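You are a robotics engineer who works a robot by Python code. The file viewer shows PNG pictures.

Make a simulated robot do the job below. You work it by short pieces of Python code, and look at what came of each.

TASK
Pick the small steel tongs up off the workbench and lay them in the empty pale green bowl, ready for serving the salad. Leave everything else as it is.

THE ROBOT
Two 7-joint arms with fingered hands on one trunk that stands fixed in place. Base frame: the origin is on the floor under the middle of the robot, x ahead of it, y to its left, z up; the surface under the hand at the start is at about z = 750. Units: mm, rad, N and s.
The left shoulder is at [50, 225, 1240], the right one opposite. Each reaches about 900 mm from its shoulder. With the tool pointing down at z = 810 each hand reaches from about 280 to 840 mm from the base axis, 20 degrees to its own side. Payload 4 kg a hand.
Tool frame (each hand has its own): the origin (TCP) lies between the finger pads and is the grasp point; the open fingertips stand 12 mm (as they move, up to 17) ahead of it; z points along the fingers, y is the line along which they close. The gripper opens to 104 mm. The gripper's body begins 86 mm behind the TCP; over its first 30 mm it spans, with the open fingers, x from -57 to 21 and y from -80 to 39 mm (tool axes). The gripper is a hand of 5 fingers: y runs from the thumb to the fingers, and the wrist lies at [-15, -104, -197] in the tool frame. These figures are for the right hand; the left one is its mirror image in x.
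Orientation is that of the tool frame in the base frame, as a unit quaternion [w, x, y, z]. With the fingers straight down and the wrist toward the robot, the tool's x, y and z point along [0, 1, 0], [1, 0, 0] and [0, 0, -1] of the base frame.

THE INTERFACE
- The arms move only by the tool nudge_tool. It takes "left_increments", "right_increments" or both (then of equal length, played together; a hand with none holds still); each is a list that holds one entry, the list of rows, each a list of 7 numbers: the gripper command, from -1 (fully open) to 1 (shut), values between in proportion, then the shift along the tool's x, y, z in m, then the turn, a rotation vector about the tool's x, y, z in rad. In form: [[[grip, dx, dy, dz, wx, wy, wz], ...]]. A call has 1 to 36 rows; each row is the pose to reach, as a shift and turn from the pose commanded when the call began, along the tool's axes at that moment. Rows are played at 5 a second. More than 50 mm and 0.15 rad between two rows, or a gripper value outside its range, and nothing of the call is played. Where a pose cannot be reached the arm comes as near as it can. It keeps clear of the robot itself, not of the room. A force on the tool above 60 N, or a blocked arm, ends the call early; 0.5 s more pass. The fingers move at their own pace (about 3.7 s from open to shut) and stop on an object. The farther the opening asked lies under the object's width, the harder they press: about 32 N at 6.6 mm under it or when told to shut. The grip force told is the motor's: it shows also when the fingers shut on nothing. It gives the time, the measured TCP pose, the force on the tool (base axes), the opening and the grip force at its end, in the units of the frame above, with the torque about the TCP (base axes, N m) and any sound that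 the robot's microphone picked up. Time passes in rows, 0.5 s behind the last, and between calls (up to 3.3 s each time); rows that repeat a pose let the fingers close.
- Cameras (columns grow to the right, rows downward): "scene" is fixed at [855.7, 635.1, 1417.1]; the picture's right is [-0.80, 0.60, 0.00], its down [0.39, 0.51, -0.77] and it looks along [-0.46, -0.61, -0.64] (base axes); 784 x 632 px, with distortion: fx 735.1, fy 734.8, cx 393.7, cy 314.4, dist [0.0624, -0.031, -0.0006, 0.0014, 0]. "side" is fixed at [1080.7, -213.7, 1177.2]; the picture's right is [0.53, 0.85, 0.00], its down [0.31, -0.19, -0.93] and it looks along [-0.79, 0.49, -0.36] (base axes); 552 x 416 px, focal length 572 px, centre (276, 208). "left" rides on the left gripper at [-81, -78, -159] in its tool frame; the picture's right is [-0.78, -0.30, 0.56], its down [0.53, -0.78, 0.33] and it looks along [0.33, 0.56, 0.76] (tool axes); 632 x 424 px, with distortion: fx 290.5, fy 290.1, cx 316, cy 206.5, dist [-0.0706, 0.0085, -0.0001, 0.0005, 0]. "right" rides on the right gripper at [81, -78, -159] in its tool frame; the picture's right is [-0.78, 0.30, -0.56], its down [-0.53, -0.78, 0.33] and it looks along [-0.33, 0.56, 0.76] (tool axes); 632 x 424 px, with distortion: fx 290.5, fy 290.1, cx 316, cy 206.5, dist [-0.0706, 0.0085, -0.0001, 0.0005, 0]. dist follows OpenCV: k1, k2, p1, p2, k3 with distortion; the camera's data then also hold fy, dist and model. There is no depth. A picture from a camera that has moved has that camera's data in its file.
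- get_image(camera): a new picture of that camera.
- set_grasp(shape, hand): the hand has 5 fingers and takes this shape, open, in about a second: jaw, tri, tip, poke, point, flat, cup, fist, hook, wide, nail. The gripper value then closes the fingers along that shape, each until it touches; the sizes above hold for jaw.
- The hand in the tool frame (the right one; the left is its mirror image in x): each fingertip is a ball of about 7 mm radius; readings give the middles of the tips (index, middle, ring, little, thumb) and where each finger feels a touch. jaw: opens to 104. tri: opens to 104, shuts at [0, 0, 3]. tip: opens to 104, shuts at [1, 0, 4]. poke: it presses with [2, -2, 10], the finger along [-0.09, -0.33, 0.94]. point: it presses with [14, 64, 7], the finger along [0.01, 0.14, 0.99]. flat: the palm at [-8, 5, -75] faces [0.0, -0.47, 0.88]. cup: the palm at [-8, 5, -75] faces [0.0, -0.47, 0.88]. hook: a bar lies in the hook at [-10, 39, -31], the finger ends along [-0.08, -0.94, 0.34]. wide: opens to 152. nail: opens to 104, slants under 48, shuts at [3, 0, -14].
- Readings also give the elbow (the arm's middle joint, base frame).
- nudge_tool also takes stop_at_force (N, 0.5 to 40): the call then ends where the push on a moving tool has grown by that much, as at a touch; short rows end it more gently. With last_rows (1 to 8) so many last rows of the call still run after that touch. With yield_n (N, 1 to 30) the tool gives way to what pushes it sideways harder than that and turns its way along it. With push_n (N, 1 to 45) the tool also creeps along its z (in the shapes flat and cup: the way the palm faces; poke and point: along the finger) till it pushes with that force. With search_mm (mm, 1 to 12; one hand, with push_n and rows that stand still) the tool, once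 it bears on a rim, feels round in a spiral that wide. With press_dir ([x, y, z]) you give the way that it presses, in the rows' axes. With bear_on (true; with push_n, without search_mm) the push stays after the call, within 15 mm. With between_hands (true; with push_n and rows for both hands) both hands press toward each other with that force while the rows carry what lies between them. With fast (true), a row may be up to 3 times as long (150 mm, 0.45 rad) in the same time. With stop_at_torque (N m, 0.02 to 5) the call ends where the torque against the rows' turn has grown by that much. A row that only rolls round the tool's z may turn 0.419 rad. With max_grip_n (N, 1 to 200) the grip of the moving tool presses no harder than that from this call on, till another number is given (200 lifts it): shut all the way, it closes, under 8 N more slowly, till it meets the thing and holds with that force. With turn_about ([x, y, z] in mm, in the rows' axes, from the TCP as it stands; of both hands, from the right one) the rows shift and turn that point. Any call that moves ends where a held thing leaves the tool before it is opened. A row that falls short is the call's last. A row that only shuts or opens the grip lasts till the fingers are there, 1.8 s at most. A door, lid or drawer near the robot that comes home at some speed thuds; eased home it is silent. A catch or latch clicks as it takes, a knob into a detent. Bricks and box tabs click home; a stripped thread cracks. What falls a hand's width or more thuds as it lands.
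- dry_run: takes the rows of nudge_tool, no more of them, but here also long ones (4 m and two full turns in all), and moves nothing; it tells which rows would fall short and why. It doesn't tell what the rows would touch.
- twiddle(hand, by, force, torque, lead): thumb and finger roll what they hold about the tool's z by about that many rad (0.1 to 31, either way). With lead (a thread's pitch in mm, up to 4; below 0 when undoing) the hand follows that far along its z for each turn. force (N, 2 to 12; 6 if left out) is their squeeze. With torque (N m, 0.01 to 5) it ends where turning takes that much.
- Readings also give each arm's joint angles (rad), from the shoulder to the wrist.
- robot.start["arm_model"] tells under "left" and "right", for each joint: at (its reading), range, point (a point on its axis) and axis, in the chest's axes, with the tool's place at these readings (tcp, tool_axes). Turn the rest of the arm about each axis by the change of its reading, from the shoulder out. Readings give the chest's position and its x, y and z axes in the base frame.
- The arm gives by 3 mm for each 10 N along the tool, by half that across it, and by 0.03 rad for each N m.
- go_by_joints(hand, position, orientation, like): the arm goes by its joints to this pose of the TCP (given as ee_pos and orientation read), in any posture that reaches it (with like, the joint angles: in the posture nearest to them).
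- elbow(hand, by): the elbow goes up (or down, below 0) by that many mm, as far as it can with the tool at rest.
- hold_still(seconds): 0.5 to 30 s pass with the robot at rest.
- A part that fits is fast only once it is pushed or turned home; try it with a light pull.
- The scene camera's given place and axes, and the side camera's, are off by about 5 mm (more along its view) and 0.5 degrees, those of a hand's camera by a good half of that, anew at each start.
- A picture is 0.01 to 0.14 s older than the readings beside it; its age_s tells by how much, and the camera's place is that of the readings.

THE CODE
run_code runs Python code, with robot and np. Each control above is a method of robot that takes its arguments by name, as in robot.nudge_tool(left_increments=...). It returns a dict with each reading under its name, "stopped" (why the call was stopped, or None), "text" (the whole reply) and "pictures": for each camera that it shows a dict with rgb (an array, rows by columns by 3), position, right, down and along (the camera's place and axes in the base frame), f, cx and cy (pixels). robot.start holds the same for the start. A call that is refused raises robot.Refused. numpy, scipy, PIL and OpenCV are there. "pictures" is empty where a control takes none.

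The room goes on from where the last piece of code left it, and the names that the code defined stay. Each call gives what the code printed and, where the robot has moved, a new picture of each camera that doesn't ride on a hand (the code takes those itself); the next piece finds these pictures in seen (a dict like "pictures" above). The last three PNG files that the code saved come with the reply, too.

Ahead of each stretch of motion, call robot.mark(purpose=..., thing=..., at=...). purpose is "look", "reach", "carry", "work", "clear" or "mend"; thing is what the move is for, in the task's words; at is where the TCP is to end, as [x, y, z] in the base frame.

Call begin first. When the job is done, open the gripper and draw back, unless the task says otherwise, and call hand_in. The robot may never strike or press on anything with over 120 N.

Request:
begin()

```text
The code runs in /workdir/runs/start0.
clock: 0.0
left_ee_pos: [436.0, 361.4, 1041.7]
left_orientation: [0.0, 0.572, 0.82, 0.0]
left_contact_force: [-0.1, -0.2, 0.1]
left_moment: [-0.04, -0.02, 0.0]
left_grip_width: 103.6
left_grip_force: 0.1
left_shape: jaw
left_fingertips: [[-5.9, 58.2, 2.7], [11.4, 59.3, 4.5], [27.7, 60.2, 0.4], [43.3, 56.6, -18.7], [-0.9, -59.5, 2.1]]
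left_joint angles: [0.297, 0.642, 0.15, 2.335, 0.496, -2.011, 0.562]
left_elbow: [152.8, 436.8, 978.6]
right_ee_pos: [541.9, -0.0, 1052.5]
right_orientation: [0.0, 0.571, 0.821, 0.0]
right_contact_force: [-0.5, 0.3, -0.1]
right_moment: [-0.03, 0.01, 0.01]
right_grip_width: 103.7
right_grip_force: 0.1
right_shape: jaw
right_fingertips: [[5.8, 58.7, 3.5], [-10.6, 59.8, 3.2], [-28.3, 58.4, 0.1], [-42.8, 56.8, -19.4], [0.1, -59.1, 2.2]]
right_joint angles: [0.965, 0.241, -0.808, 1.873, 0.572, -1.752, 0.656]
right_elbow: [340.4, -294.1, 1058.4]
chest position: [0.2, 0.8, 1238.6]
chest axes: [[1.0, 0.0, 0.0], [0.0, 1.0, 0.0], [0.0, 0.0, 1.0]]
at 0 s; pictures: scene, side
```

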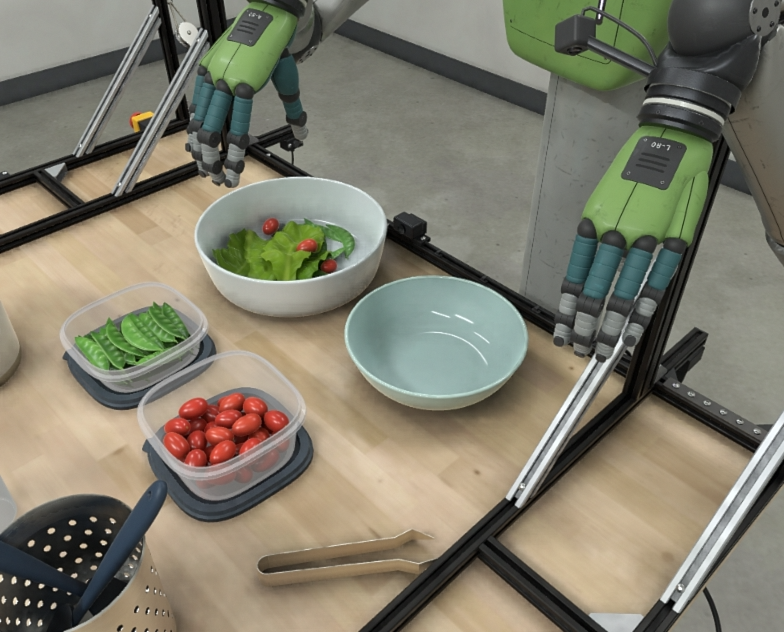

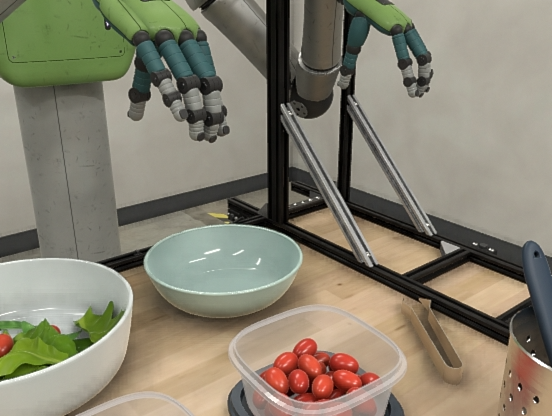

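```python
from PIL import Image
import cv2, json
print(robot.start.keys())
print(robot.start['arm_model'])
pics={}
for c in ['scene','side','left','right']:
    r=robot.get_image(camera=c)
    p=r['pictures'][c]; pics[c]=p
    print(c,{k:v for k,v in p.items() if k!='rgb'})
    Image.fromarray(p['rgb']).save(f'{c}0.png')
def crop(p,box,s,name):
    im=Image.fromarray(p['rgb']).crop(box); im=im.resize((im.width*s,im.height*s),Image.BICUBIC); im.save(name)
crop(pics['scene'],(230,480,490,632),4,'a.png')
crop(pics['side'],(370,260,530,416),6,'b.png')
crop(pics['left'],(0,0,632,424),2,'c.png')
```

```text
dict_keys(['stopped', 'text', 'clock', 'left_ee_pos', 'left_orientation', 'left_contact_force', 'left_moment', 'left_grip_width', 'left_grip_force', 'left_shape', 'left_fingertips', 'left_joint angles', 'left_elbow', 'right_ee_pos', 'right_orientation', 'right_contact_force', 'right_moment', 'right_grip_width', 'right_grip_force', 'right_shape', 'right_fingertips', 'right_joint angles', 'right_elbow', 'chest position', 'chest axes', 'pictures', 'arm_model'])
{'left': {'at': [0.29758, 0.64263, 0.1494, 2.33525, 0.4962, -2.0101, 0.562], 'range': [[-1.15192, 2.96706], [-0.40143, 2.56563], [-2.56563, 2.56563], [0.03491, 2.51327], [-2.86234, 2.86234], [-2.00713, 2.00713], [-3.00197, 3.00197]], 'point': [[50.0, 155.0, 0.0], [50.0, 225.0, 0.0], [74.6, 287.9, -80.4], [150.5, 437.2, -260.4], [219.6, 412.7, -181.7], [332.0, 338.9, -2.0], [363.0, 350.4, -46.0]], 'axis': [[0.0, -1.0, 0.0], [0.9561, 0.0, 0.2932], [-0.2347, -0.5994, 0.7653], [0.3161, -0.7916, -0.523], [-0.501, 0.3289, -0.8005], [-0.1056, -0.9413, -0.3206], [-0.5643, -0.2088, 0.7987]], 'slides': [False, False, False, False, False, False, False], 'tcp': [435.1, 361.1, -199.3], 'tool_axes': [[-0.347, 0.9379, 0.0], [0.9379,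 0.347, -0.0001], [-0.0001, -0.0001, -1.0]]}, 'right': {'at': [0.96429, 0.24051, -0.80721, 1.87291, 0.57317, -1.75266, 0.65572], 'range': [[-1.15192, 2.96706], [-0.40143, 2.56563], [-2.56563, 2.56563], [0.03491, 2.51327], [-2.86234, 2.86234], [-2.00713, 2.00713], [-3.00197, 3.00197]], 'point': [[50.0, -155.0, 0.0], [50.0, -225.0, 0.0], [133.8, -250.0, -58.1], [340.0, -294.4, -184.3], [387.4, -216.5, -127.3], [448.8, -50.3, 10.3], [479.9, -38.8, -33.6]], 'axis': [[0.0, -1.0, 0.0], [-0.57, 0.0, -0.8217], [0.798, -0.2383, -0.5536], [0.2764, -0.6716, 0.6875], [0.2739, 0.7407, 0.6135], [0.7318, -0.5744, 0.3668], [0.5643, 0.2088, -0.7988]], 'slides': [False, False, False, False, False, False, False], 'tcp': [541.5, 0.0, -186.9], 'tool_axes': [[-0.3469, 0.9379, 0.0001], [0.9379, 0.3469, -0.0002], [-0.0002, 0.0, -1.0]]}}
scene {'position': array([ 855.7,  635.1, 1417.1]), 'right': array([-0.798 ,  0.6026,  0.    ]), 'down': array([ 0.388 ,  0.5138, -0.7652]), 'along': array([-0.4611, -0.6106, -0.6438]), 'f': 735.1, 'cx': 393.7, 'cy': 314.4, 'fy': 734.8, 'dist': array([ 0.0624, -0.031 , -0.0006,  0.0014,  0.    ]), 'model': 'radial', 'age_s': 0.087}
side {'position': array([1080.7, -213.7, 1177.2]), 'right': array([0.5266, 0.8501, 0.    ]), 'down': array([ 0.3093, -0.1916, -0.9315]), 'along': array([-0.7919,  0.4905, -0.3638]), 'f': 571.5, 'cx': 276.0, 'cy': 208.0, 'age_s': 0.071}
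left {'position': array([ 389.8,  256.7, 1199.5]), 'right': array([-0.0082, -0.8303, -0.5571]), 'down': array([-0.9136,  0.2327, -0.3335]), 'along': array([ 0.4066,  0.5063, -0.7605]), 'f': 290.5, 'cx': 316.0, 'cy': 206.5, 'fy': 290.1, 'dist': array([-0.0706,  0.0085, -0.0001,  0.0005,  0.    ]), 'model': 'radial', 'age_s': 0.096}
right {'position': array([ 439.4,   49.3, 1211.6]), 'right': array([ 0.5471, -0.6251,  0.5567]), 'down': array([-0.5428, -0.7712, -0.3327]), 'along': array([ 0.6373, -0.1202, -0.7612]), 'f': 290.5, 'cx': 316.0, 'cy': 206.5, 'fy': 290.1, 'dist': array([-0.0706,  0.0085, -0.0001,  0.0005,  0.    ]), 'model': 'radial', 'age_s': 0.103}
at 0 s; pictures: a.png, b.png, c.png
```

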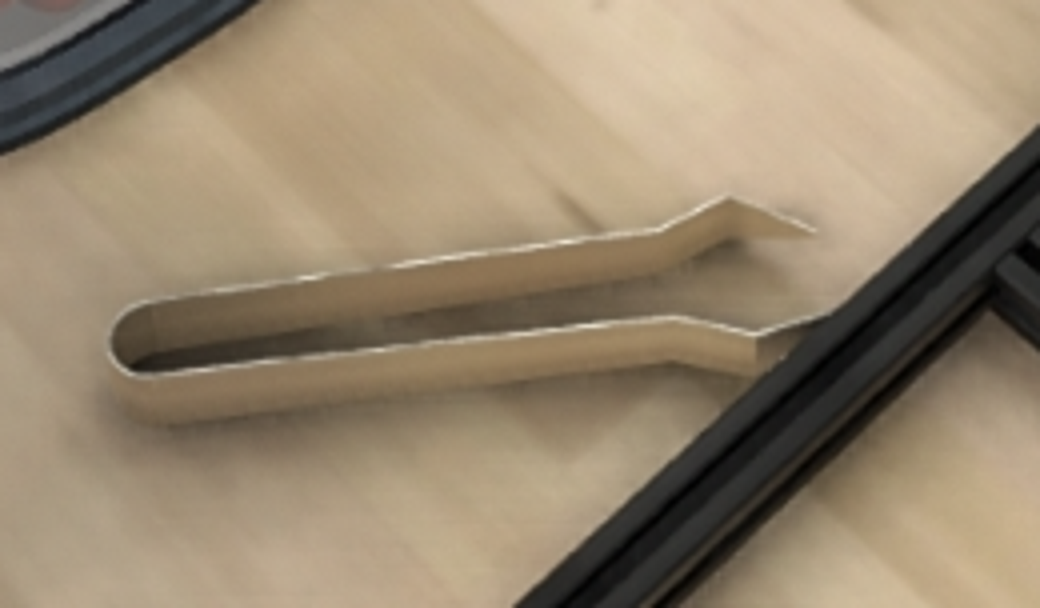

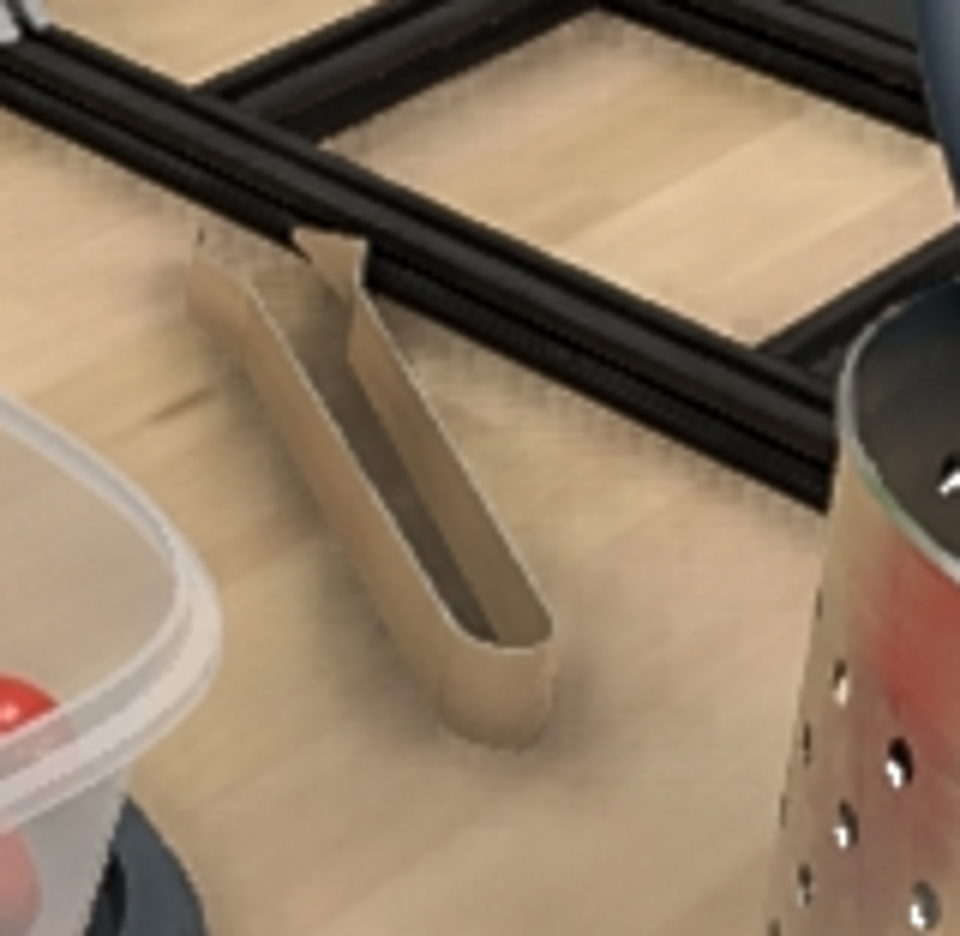

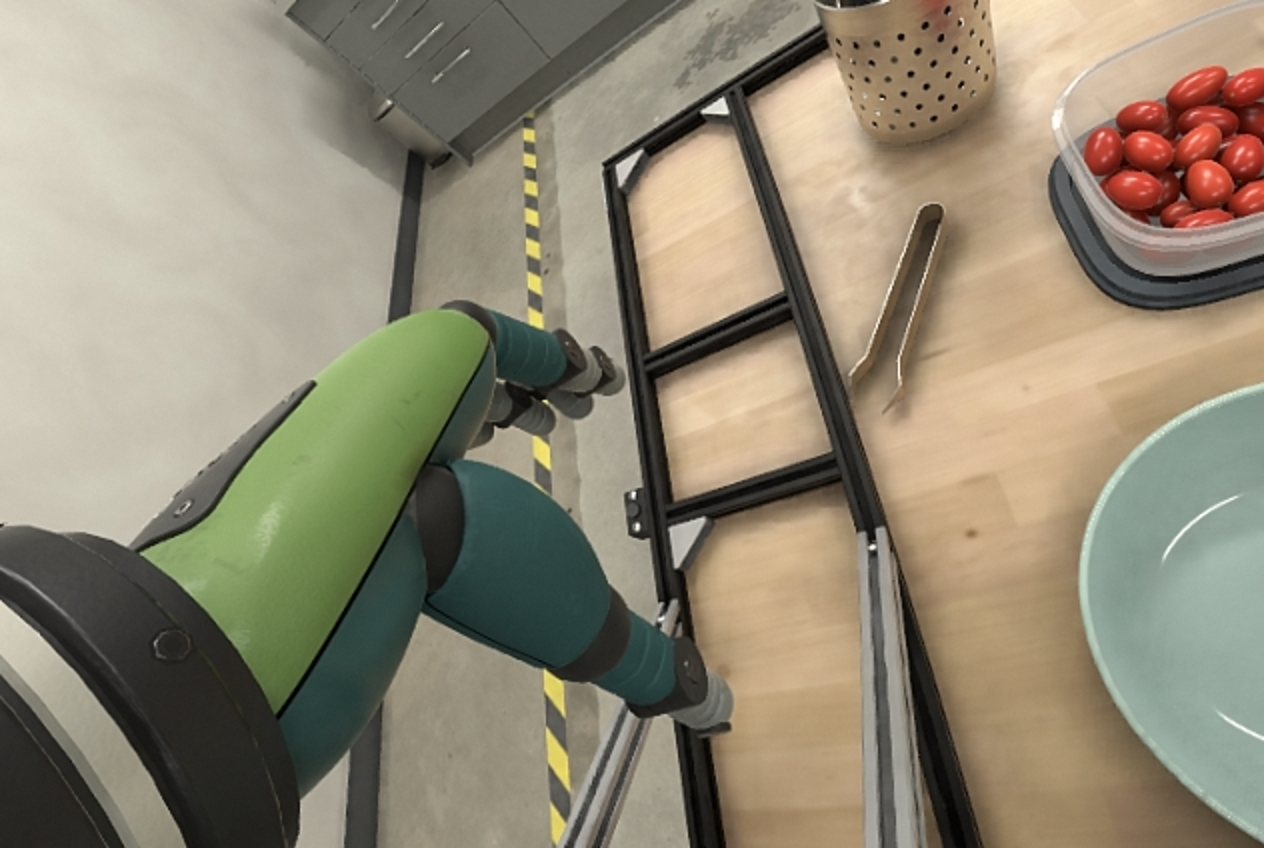

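```python
crop(pics['scene'],(0,0,784,632),2,'a.png')
crop(pics['side'],(0,0,552,416),3,'b.png')
crop(pics['right'],(0,0,632,424),2,'c.png')
```

```text
at 0 s; pictures: a.png, b.png, c.png
```

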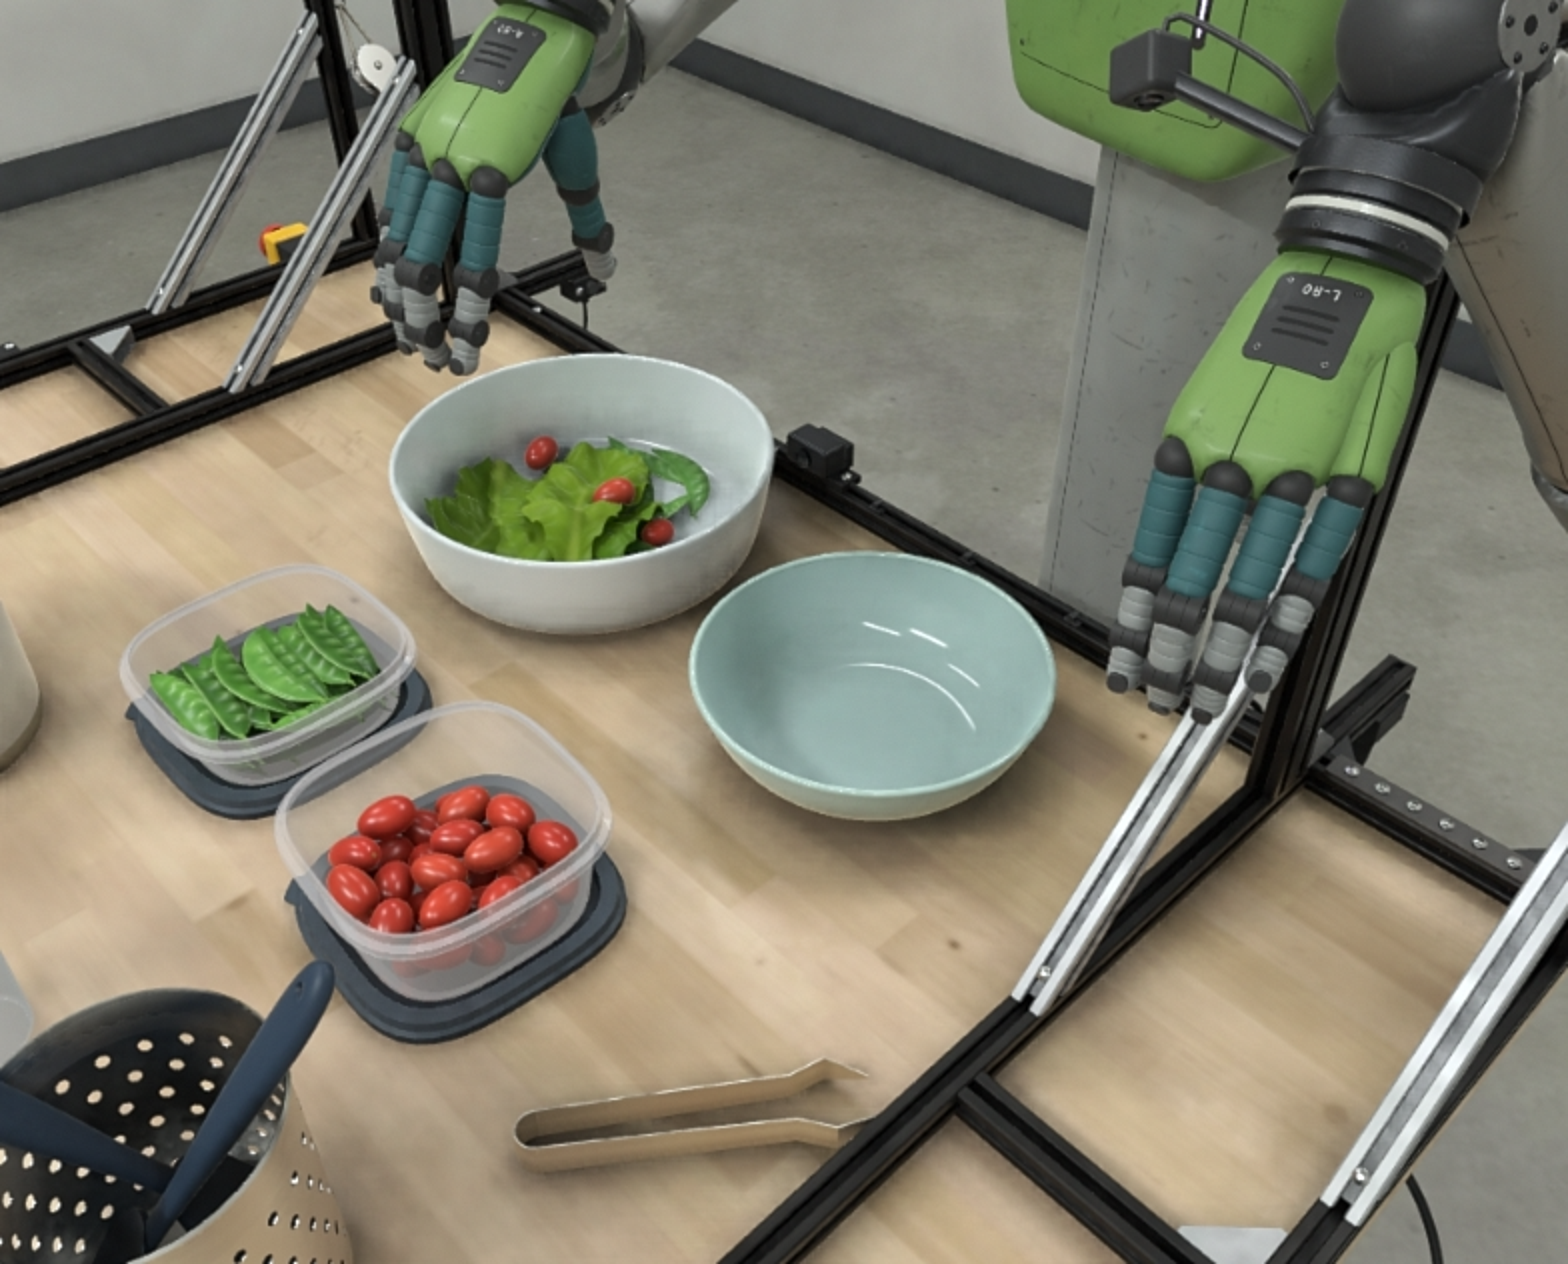

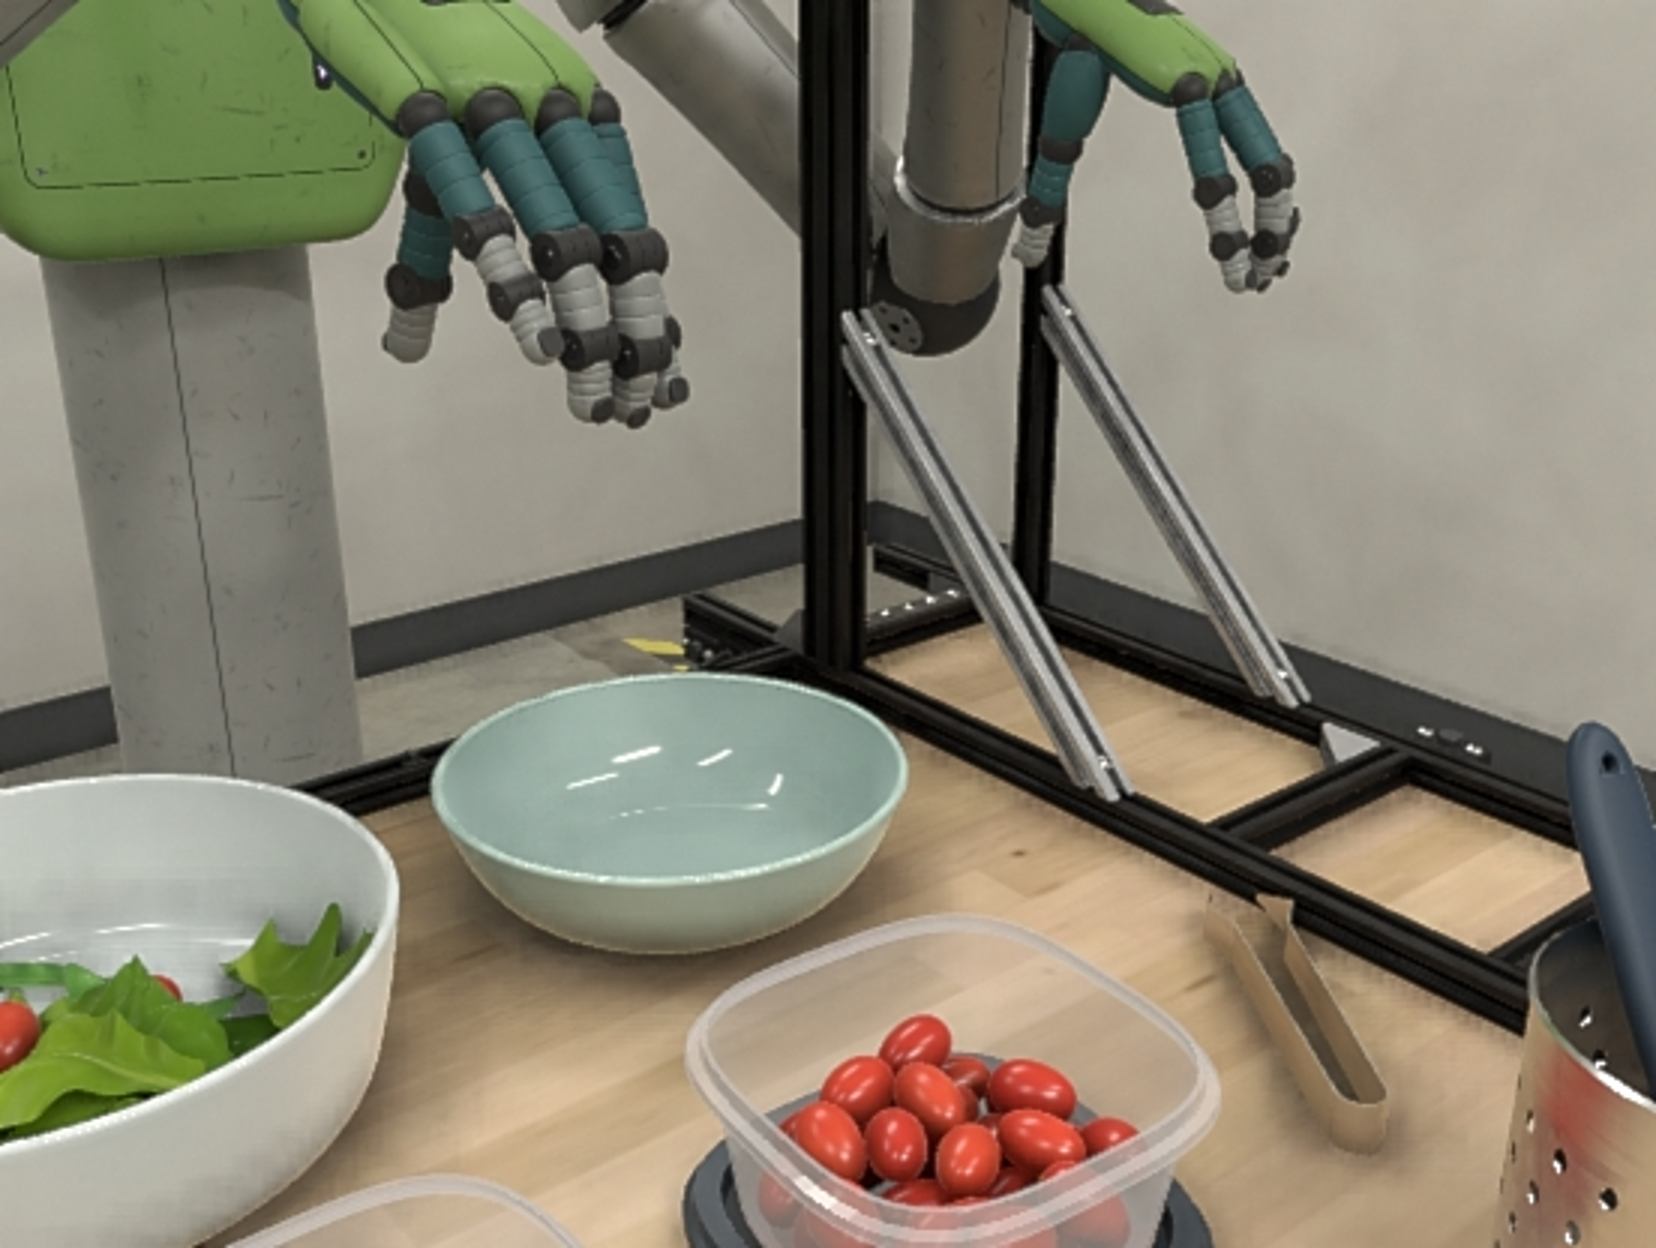

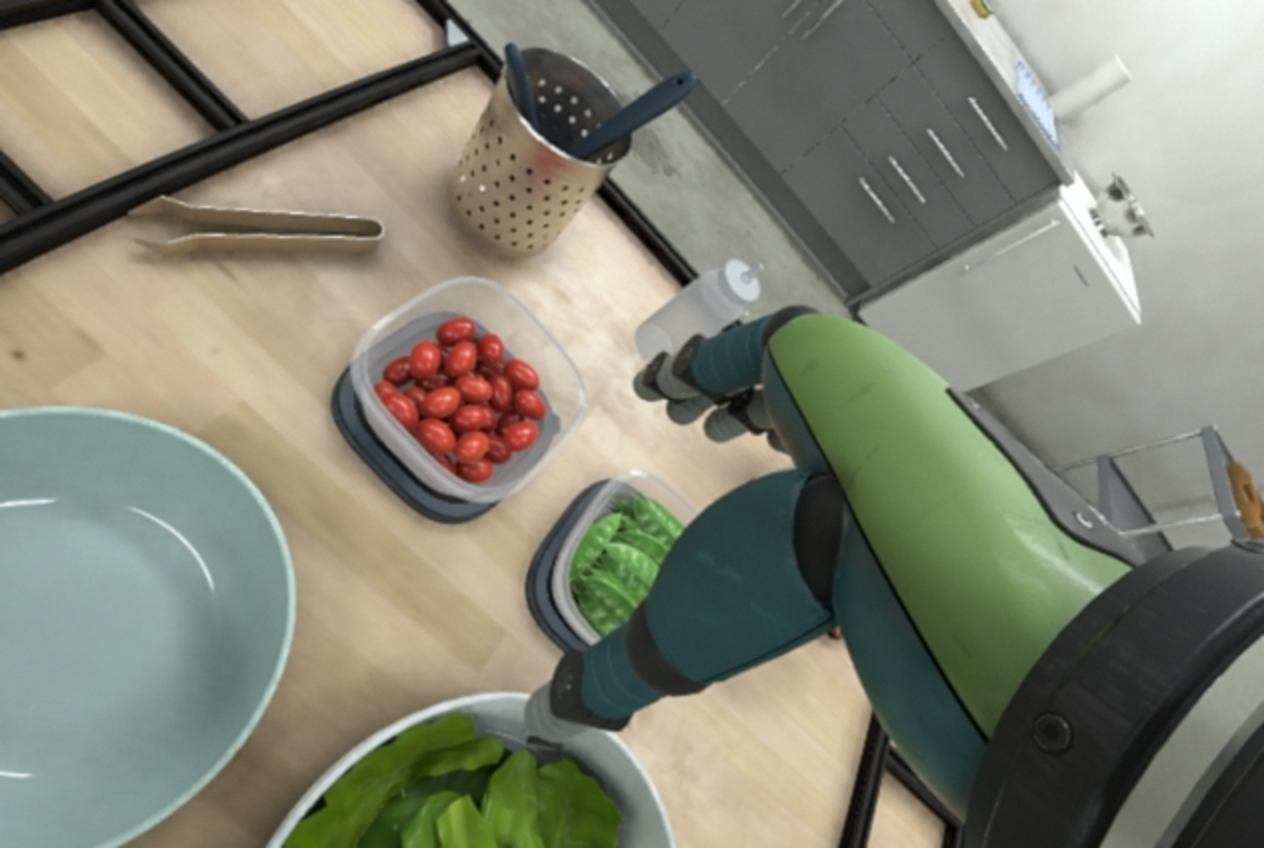

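```python
np.set_printoptions(precision=1,suppress=True,linewidth=150)
def K(p): return np.array([[p['f'],0,p['cx']],[0,p.get('fy',p['f']),p['cy']],[0,0,1.]])
def Rm(p): return np.array([p['right'],p['down'],p['along']],float)
def D(p): return np.array(p.get('dist',np.zeros(5)),float)
def ray(p,uv):
    n=cv2.undistortPoints(np.array([[uv]],float),K(p),D(p))[0,0]
    d=Rm(p).T@np.array([n[0],n[1],1]); return np.array(p['position'],float),d/np.linalg.norm(d)
def onz(p,uv,z):
    o,d=ray(p,uv); return o+d*(z-o[2])/d[2]
def proj(p,X):
    X=np.atleast_2d(np.array(X,float)); Xc=(X-p['position'])@Rm(p).T
    return cv2.projectPoints(Xc,np.zeros(3),np.zeros(3),K(p),D(p))[0][:,0]
def tri(obs):
    A=np.zeros((3,3));b=np.zeros(3);rs=[]
    for p,uv in obs:
        o,d=ray(p,uv);M=np.eye(3)-np.outer(d,d);A+=M;b+=M@o;rs.append((o,M))
    X=np.linalg.solve(A,b); return X,np.array([np.linalg.norm(M@(X-o)) for o,M in rs])
S,Si,L,R=[pics[c] for c in ['scene','side','left','right']]
crop(L,(400,85,500,220),8,'a.png')
crop(R,(50,80,210,145),8,'b.png')
sc=lambda u,v:(230+u/4-.5,480+v/4-.5); si=lambda u,v:(370+u/6-.5,260+v/6-.5); h=lambda u,v:(u/2-.5,v/2-.5); t3=lambda u,v:(u/3-.5,v/3-.5)
print('bend top',tri([(S,sc(110,348)),(Si,si(520,648)),(L,h(934,204)),(R,h(383,230))]))
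print('knee A',tri([(S,sc(728,197)),(L,h(902,384)),(R,h(163,248))]))
print('knee B',tri([(S,sc(757,335)),(Si,si(364,240)),(L,h(851,375)),(R,h(163,197))]))
print('tip A',tri([(S,sc(817,232)),(L,h(883,413)),(R,h(134,240))]))
print('brace1 bottom',tri([(S,h(1045,974)),(Si,t3(1106,763)),(L,h(873,547))]))
print('brace2 bottom',tri([(S,h(1361,1175)),(Si,t3(1283,675))]))
print('knot',tri([(S,h(953,943)),(Si,t3(1019,853)),(L,h(971,533)),(R,h(18,354))]))
```

```text
bend top (array([726.3, 246.7, 770.8]), array([2.1, 2.3, 3.6, 5.3]))
knee A (array([577.4, 301.2, 768.6]), array([3. , 5.2, 7.8]))
knee B (array([598.2, 337. , 768.1]), array([2.3, 2.6, 3. , 5.6]))
tip A (array([563.8, 319. , 761.2]), array([1.9, 2.7, 4.2]))
brace1 bottom (array([464.1, 338.5, 782.6]), array([1.6, 1.5, 0.8]))
brace2 bottom (array([428.2, 504. , 782.8]), array([1.6, 1.6]))
knot (array([468. , 279.1, 749.6]), array([3.3, 2.9, 2.7, 6. ]))
at 0 s; pictures: a.png, b.png
```

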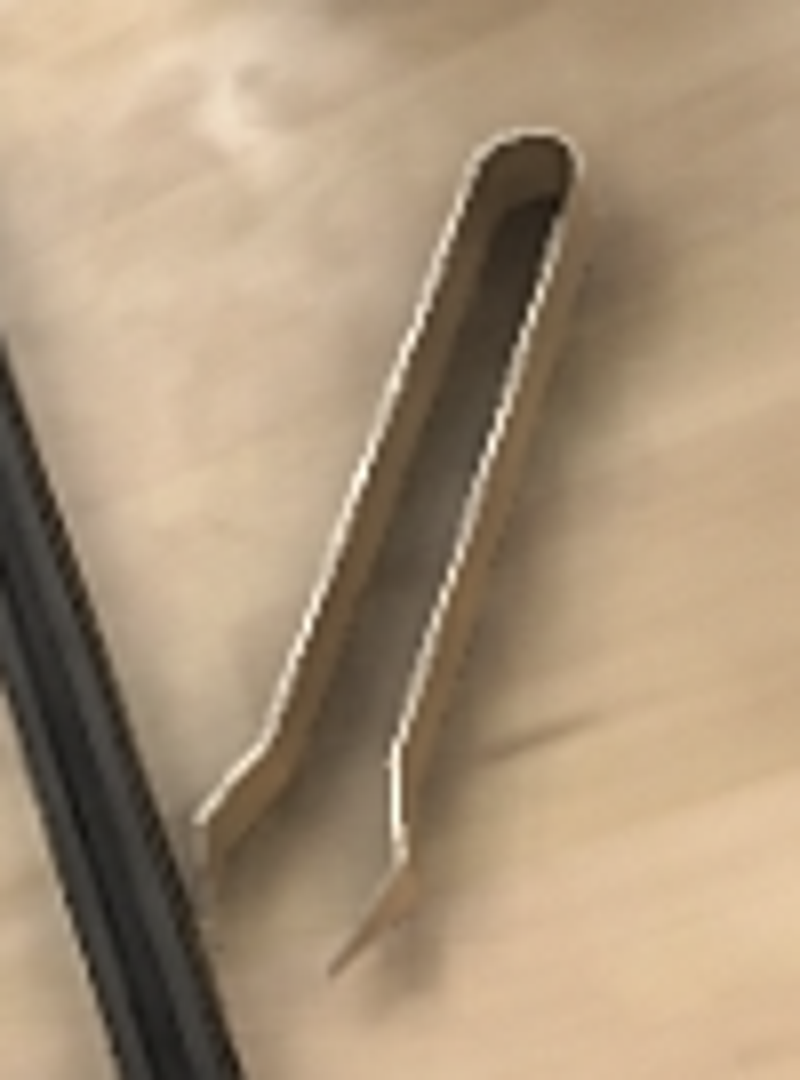

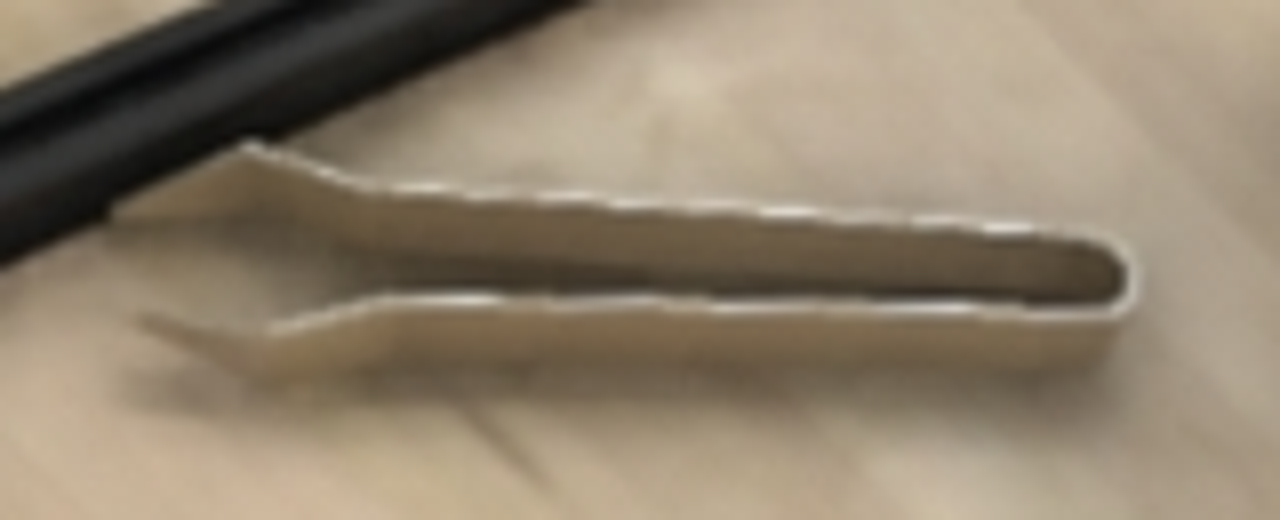

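```python
for nm,uv in dict(p1_l=(803,640),p1_m=(835,668),p1_r=(866,660),p2_l=(1015,590),p2_r=(1048,605)).items():
    print(nm,onz(Si,t3(*uv),770))
for nm,uv in dict(p1_a=(1248,785),p1_b=(1275,800),p1_c=(1308,775)).items():
    print(nm,onz(S,h(*uv),770))
crop(S,(560,0,784,260),5,'a.png')
crop(Si,(180,0,460,140),5,'b.png')
im=np.array(Image.fromarray(S['rgb']).crop((100,0,380,200)).resize((1400,1000),Image.BICUBIC)).astype(float)
Image.fromarray((255*(im/255)**0.6).astype('uint8')).save('c.png')
```

```text
p1_l [207.1 307.5 770. ]
p1_m [257.1 300.4 770. ]
p1_r [256.3 323.6 770. ]
p2_l [204.5 479.5 770. ]
p2_r [239.6 480.4 770. ]
p1_a [258.7 304.7 770. ]
p1_b [255.8 322.3 770. ]
p1_c [223.3 320.8 770. ]
at 0 s; pictures: a.png, b.png, c.png
```

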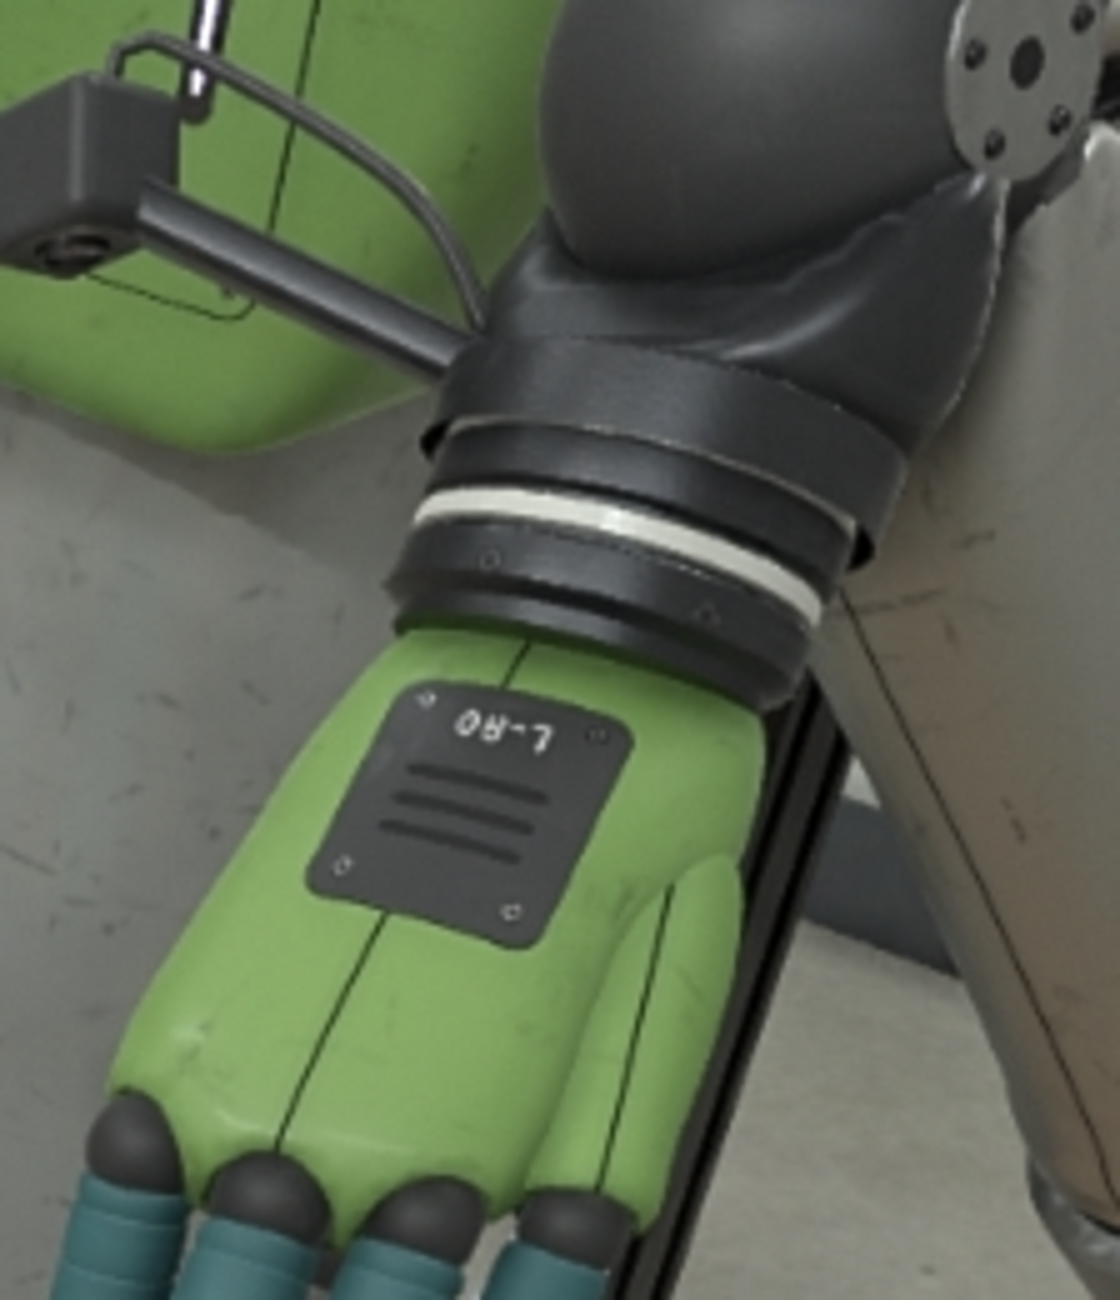

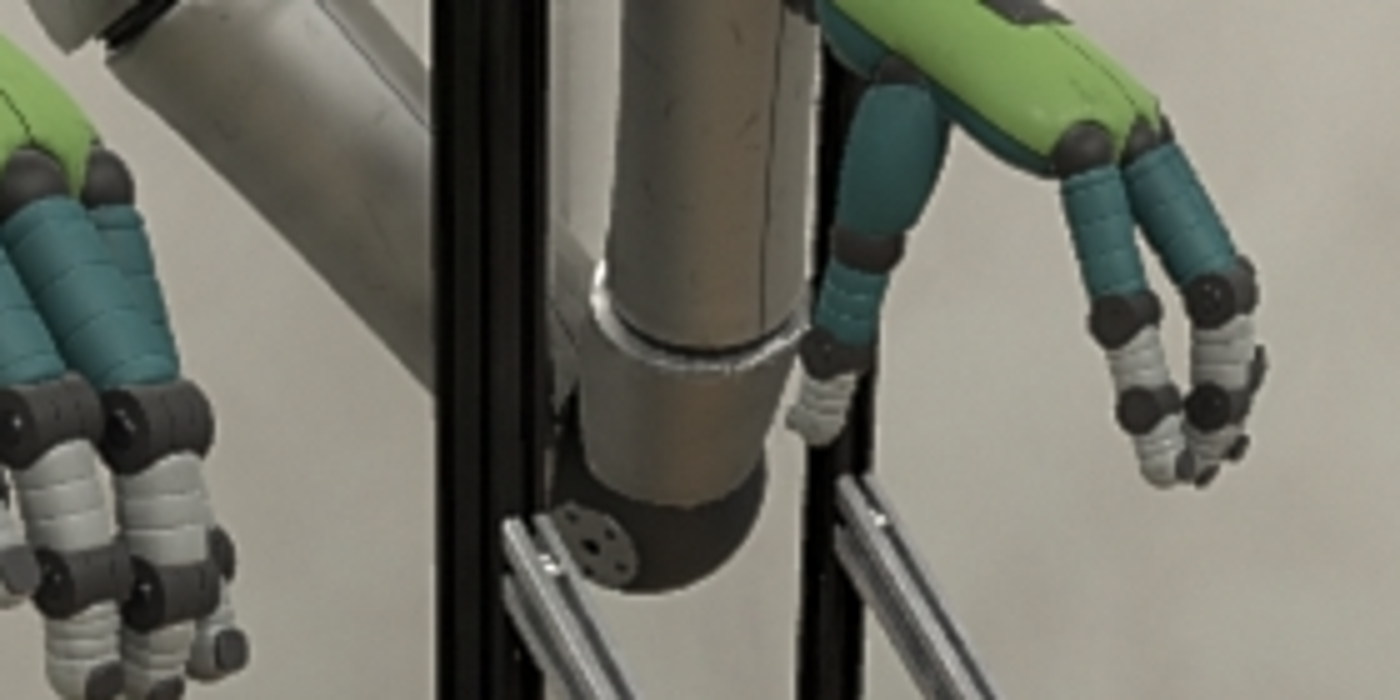

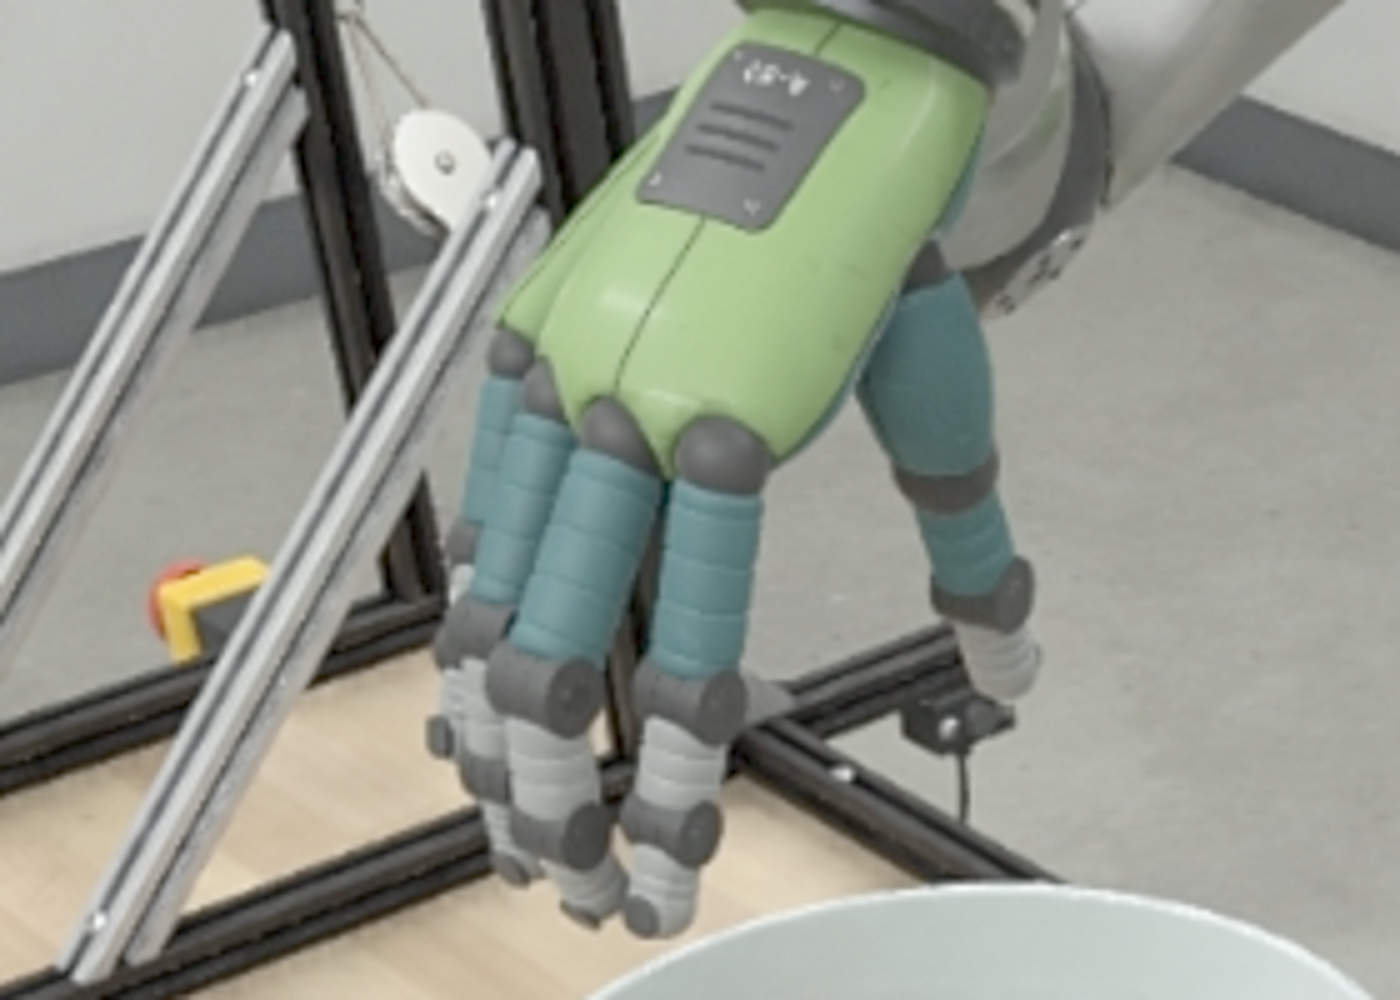

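```python
from scipy.spatial.transform import Rotation as Ro
from scipy.optimize import least_squares, minimize
AM=robot.start['arm_model']; CH=np.array(robot.start['chest position'])
def rod(a,t):
    Kx=np.array([[0,-a[2],a[1]],[a[2],0,-a[0]],[-a[1],a[0],0]]); return np.eye(3)+np.sin(t)*Kx+(1-np.cos(t))*Kx@Kx
MOD={s:dict(at=np.array(AM[s]['at']),P=np.array(AM[s]['point'])+CH,A=np.array(AM[s]['axis'])/np.linalg.norm(AM[s]['axis'],axis=1)[:,None],tcp=np.array(AM[s]['tcp'])+CH,T=np.array(AM[s]['tool_axes']).T,rng=np.array(AM[s]['range'])) for s in AM}
def fk(s,q):
    m=MOD[s];Rr=np.eye(3);t=np.zeros(3);P=[];A=[];F=[]
    for i in range(7):
        P.append(Rr@m['P'][i]+t);A.append(Rr@m['A'][i])
        r=rod(m['A'][i],q[i]-m['at'][i]); t=t+Rr@(m['P'][i]-r@m['P'][i]);Rr=Rr@r;F.append((Rr,t))
    return Rr@m['tcp']+t,Rr@m['T'],np.array(P),np.array(A),F
for s in MOD:
    q=MOD[s]['at'].copy(); p,T,P,A,F=fk(s,q)
    e=P[3]-P[1]; print(s,'upper along',e@A[2],'off',np.linalg.norm(np.cross(e,A[2])),'fore along',(P[5]-P[3])@A[4],'off',np.linalg.norm(np.cross(P[5]-P[3],A[4])),'wrist',T.T@(P[5]-p),'ax7',100*T.T@A[6])
    for q4 in [0.035,0.1,0.17,0.25,0.35]:
        q[3]=q4;p,T,P,A,F=fk(s,q);print(q4,np.linalg.norm(P[5]-P[1]))
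def quat2R(q): return Ro.from_quat([q[1],q[2],q[3],q[0]]).as_matrix()
def R2quat(T): x=Ro.from_matrix(T).as_quat(); return [float(x[3]),float(x[0]),float(x[1]),float(x[2])]
T0=quat2R(robot.start['left_orientation']);p0=np.array(robot.start['left_ee_pos'])
d=T0.T@(np.array([600,320,900])-p0)/1000
r=robot.dry_run(left_increments=[[[-1,*map(float,d),0,0,0]]]);print(r)
# bowl rim
rimS=[h(*x) for x in [(690,675),(870,551),(1055,680),(880,797),(760,572),(990,583),(745,757),(1010,755)]]
rimSi=[t3(*x) for x in [(432,790),(690,672),(908,768),(650,885),(520,702),(820,695),(500,862),(820,852)]]
for z in [800,810,820,830]:
    out=[]
    for p,rr in [(S,rimS),(Si,rimSi)]:
        X=np.array([onz(p,u,z) for u in rr])[:,:2]
        f=least_squares(lambda c:np.linalg.norm(X-c[:2],axis=1)-c[2],[400,130,100]);out+= [f.x,np.abs(f.fun).max().round(1)]
    print(z,out)
for z in range(1000,1400,50): print(z,proj(S,[238,311,z]),proj(S,[210,480,z]),proj(Si,[238,311,z]))
```

```text
left upper along -350.05565425236585 off 19.957177304118797 fore along -330.11545548177725 off 19.98714717158918 wrist [  15.  -104.4 -197.3] ax7 [ -0.  -60.2 -79.9]
0.035 680.7666208664795
0.1 681.3183472389644
0.17 681.1084647295623
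0.25 679.8479758070189
0.35 676.7446309073363
right upper along 349.9753272160213 off 20.00300827472682 fore along 329.9856986015013 off 20.021206718854366 wrist [ -15.  -104.4 -197.2] ax7 [-0.  60.2 79.9]
0.035 680.5576295802034
0.1 681.1124271463104
0.17 680.9060988572539
0.25 679.6499797865469
0.35 676.5525487378786
{'stopped': None, 'text': 'every row is in reach\nleft fingertips at the last pose, as now bent (base frame): [[656.0, 334.0, 896.0], [651.0, 351.0, 895.0], [646.0, 367.0, 899.0], [638.0, 380.0, 918.0], [544.0, 299.0, 897.0]]', 'every row is in reach': '', 'left fingertips at the last pose, as now bent (base frame)': [[656.0, 334.0, 896.0], [651.0, 351.0, 895.0], [646.0, 367.0, 899.0], [638.0, 380.0, 918.0], [544.0, 299.0, 897.0]], 'pictures': {}}
800 [array([390.7, 106. , 116.1]), np.float64(2.0), array([381.1, 125.5, 117.9]), np.float64(2.5)]
810 [array([398.3, 114.6, 114.3]), np.float64(1.9), array([399.7, 116.5, 114.7]), np.float64(2.5)]
820 [array([405.8, 123.1, 112.4]), np.float64(1.9), array([418.2, 107.6, 111.6]), np.float64(2.4)]
830 [array([413.4, 131.7, 110.5]), np.float64(1.9), array([436.8,  98.6, 108.5]), np.float64(2.3)]
1000 [[688.3 228.3]] [[873.6 301.7]] [[277.3  94.7]]
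1050 [[702.  184.7]] [[899.1 255.2]] [[277.3  65.2]]
1100 [[717.2 136.7]] [[927.6 203.5]] [[277.4  34.5]]
1150 [[734.1  83.8]] [[959.6 145.6]] [[277.4   2.6]]
1200 [[752.9  24.9]] [[995.4  80.4]] [[277.4 -30.5]]
1250 [[774.  -40.8]] [[1035.6    6.6]] [[277.5 -65. ]]
1300 [[ 797.5 -114.6]] [[1080.4  -77. ]] [[ 277.5 -100.8]]
1350 [[ 823.9 -197.7]] [[1129.1 -171.3]] [[ 277.5 -138.2]]
at 0 s; pictures: scene, side
```

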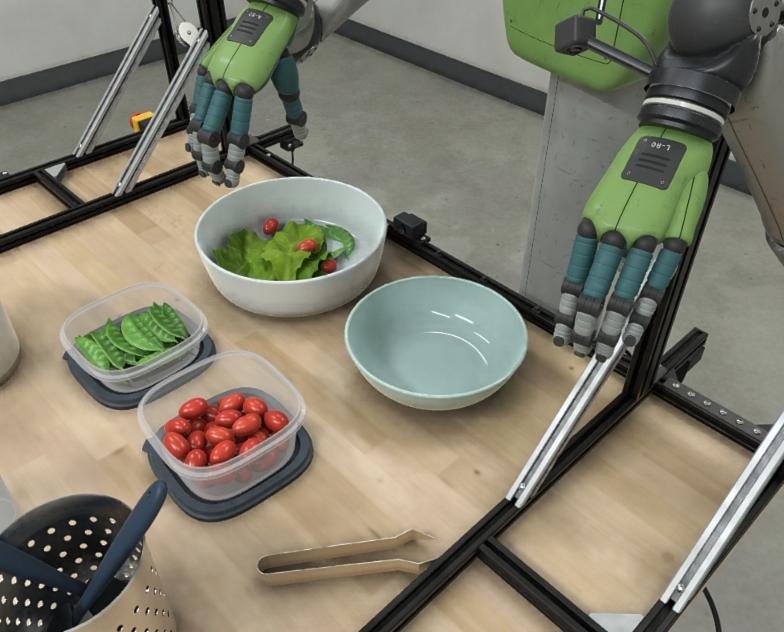

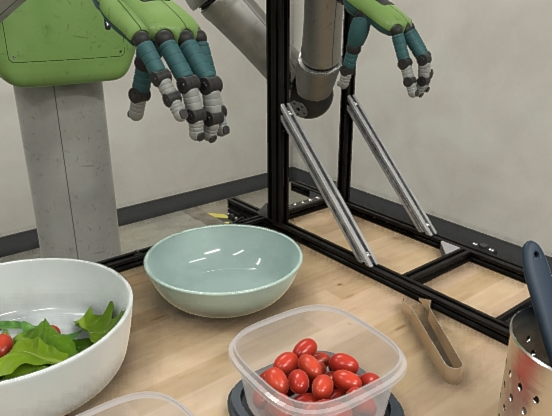

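```python
from PIL import ImageDraw
def avg(c,n=6):
    ps=[robot.get_image(camera=c)['pictures'][c] for i in range(n)]
    p=dict(ps[-1]);p['rgb']=np.mean([x['rgb'].astype(float) for x in ps],0).round().astype('uint8');return p
S,Si,L,R=[avg(c,4) for c in ['scene','side','left','right']]
def zoom(p,box,s,name,g=0.7,step=10,pts=None,lines=None):
    im=Image.fromarray(p['rgb']).crop(box); im=im.resize((im.width*s,im.height*s),Image.BICUBIC)
    im=Image.fromarray((255*(np.array(im)/255.)**g).astype('uint8'));d=ImageDraw.Draw(im)
    f=lambda u,v:((u-box[0]+.5)*s,(v-box[1]+.5)*s)
    for u in range(-(-box[0]//step)*step,box[2],step):
        x=f(u,0)[0];d.line([x,0,x,8],fill='red');d.text((x+2,8),str(u),fill='red')
        for v in range(-(-box[1]//step)*step,box[3],step):
            x,y=f(u,v);d.ellipse([x-1,y-1,x+1,y+1],fill='red')
    for v in range(-(-box[1]//step)*step,box[3],step):
        y=f(0,v)[1];d.line([0,y,8,y],fill='red');d.text((10,y-4),str(v),fill='red')
    if pts is not None:
        for uv in proj(p,pts):
            x,y=f(*uv);d.ellipse([x-3,y-3,x+3,y+3],outline='cyan')
    if lines is not None:
        for ln in lines:
            d.line([f(*uv) for uv in proj(p,ln)],fill='yellow')
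    im.save(name)
def tips(r,s): return np.array(r[s+'_fingertips'])@quat2R(r[s+'_orientation']).T+np.array(r[s+'_ee_pos'])
TP=np.vstack([tips(robot.start,'left'),tips(robot.start,'right'),robot.start['left_elbow'],robot.start['right_elbow']])
zoom(Si,(220,160,460,290),6,'a.png')
zoom(Si,(110,0,450,160),5,'b.png',pts=TP)
zoom(S,(540,280,784,520),6,'c.png',pts=TP)
```

```text
at 0 s; pictures: a.png, b.png, c.png
```

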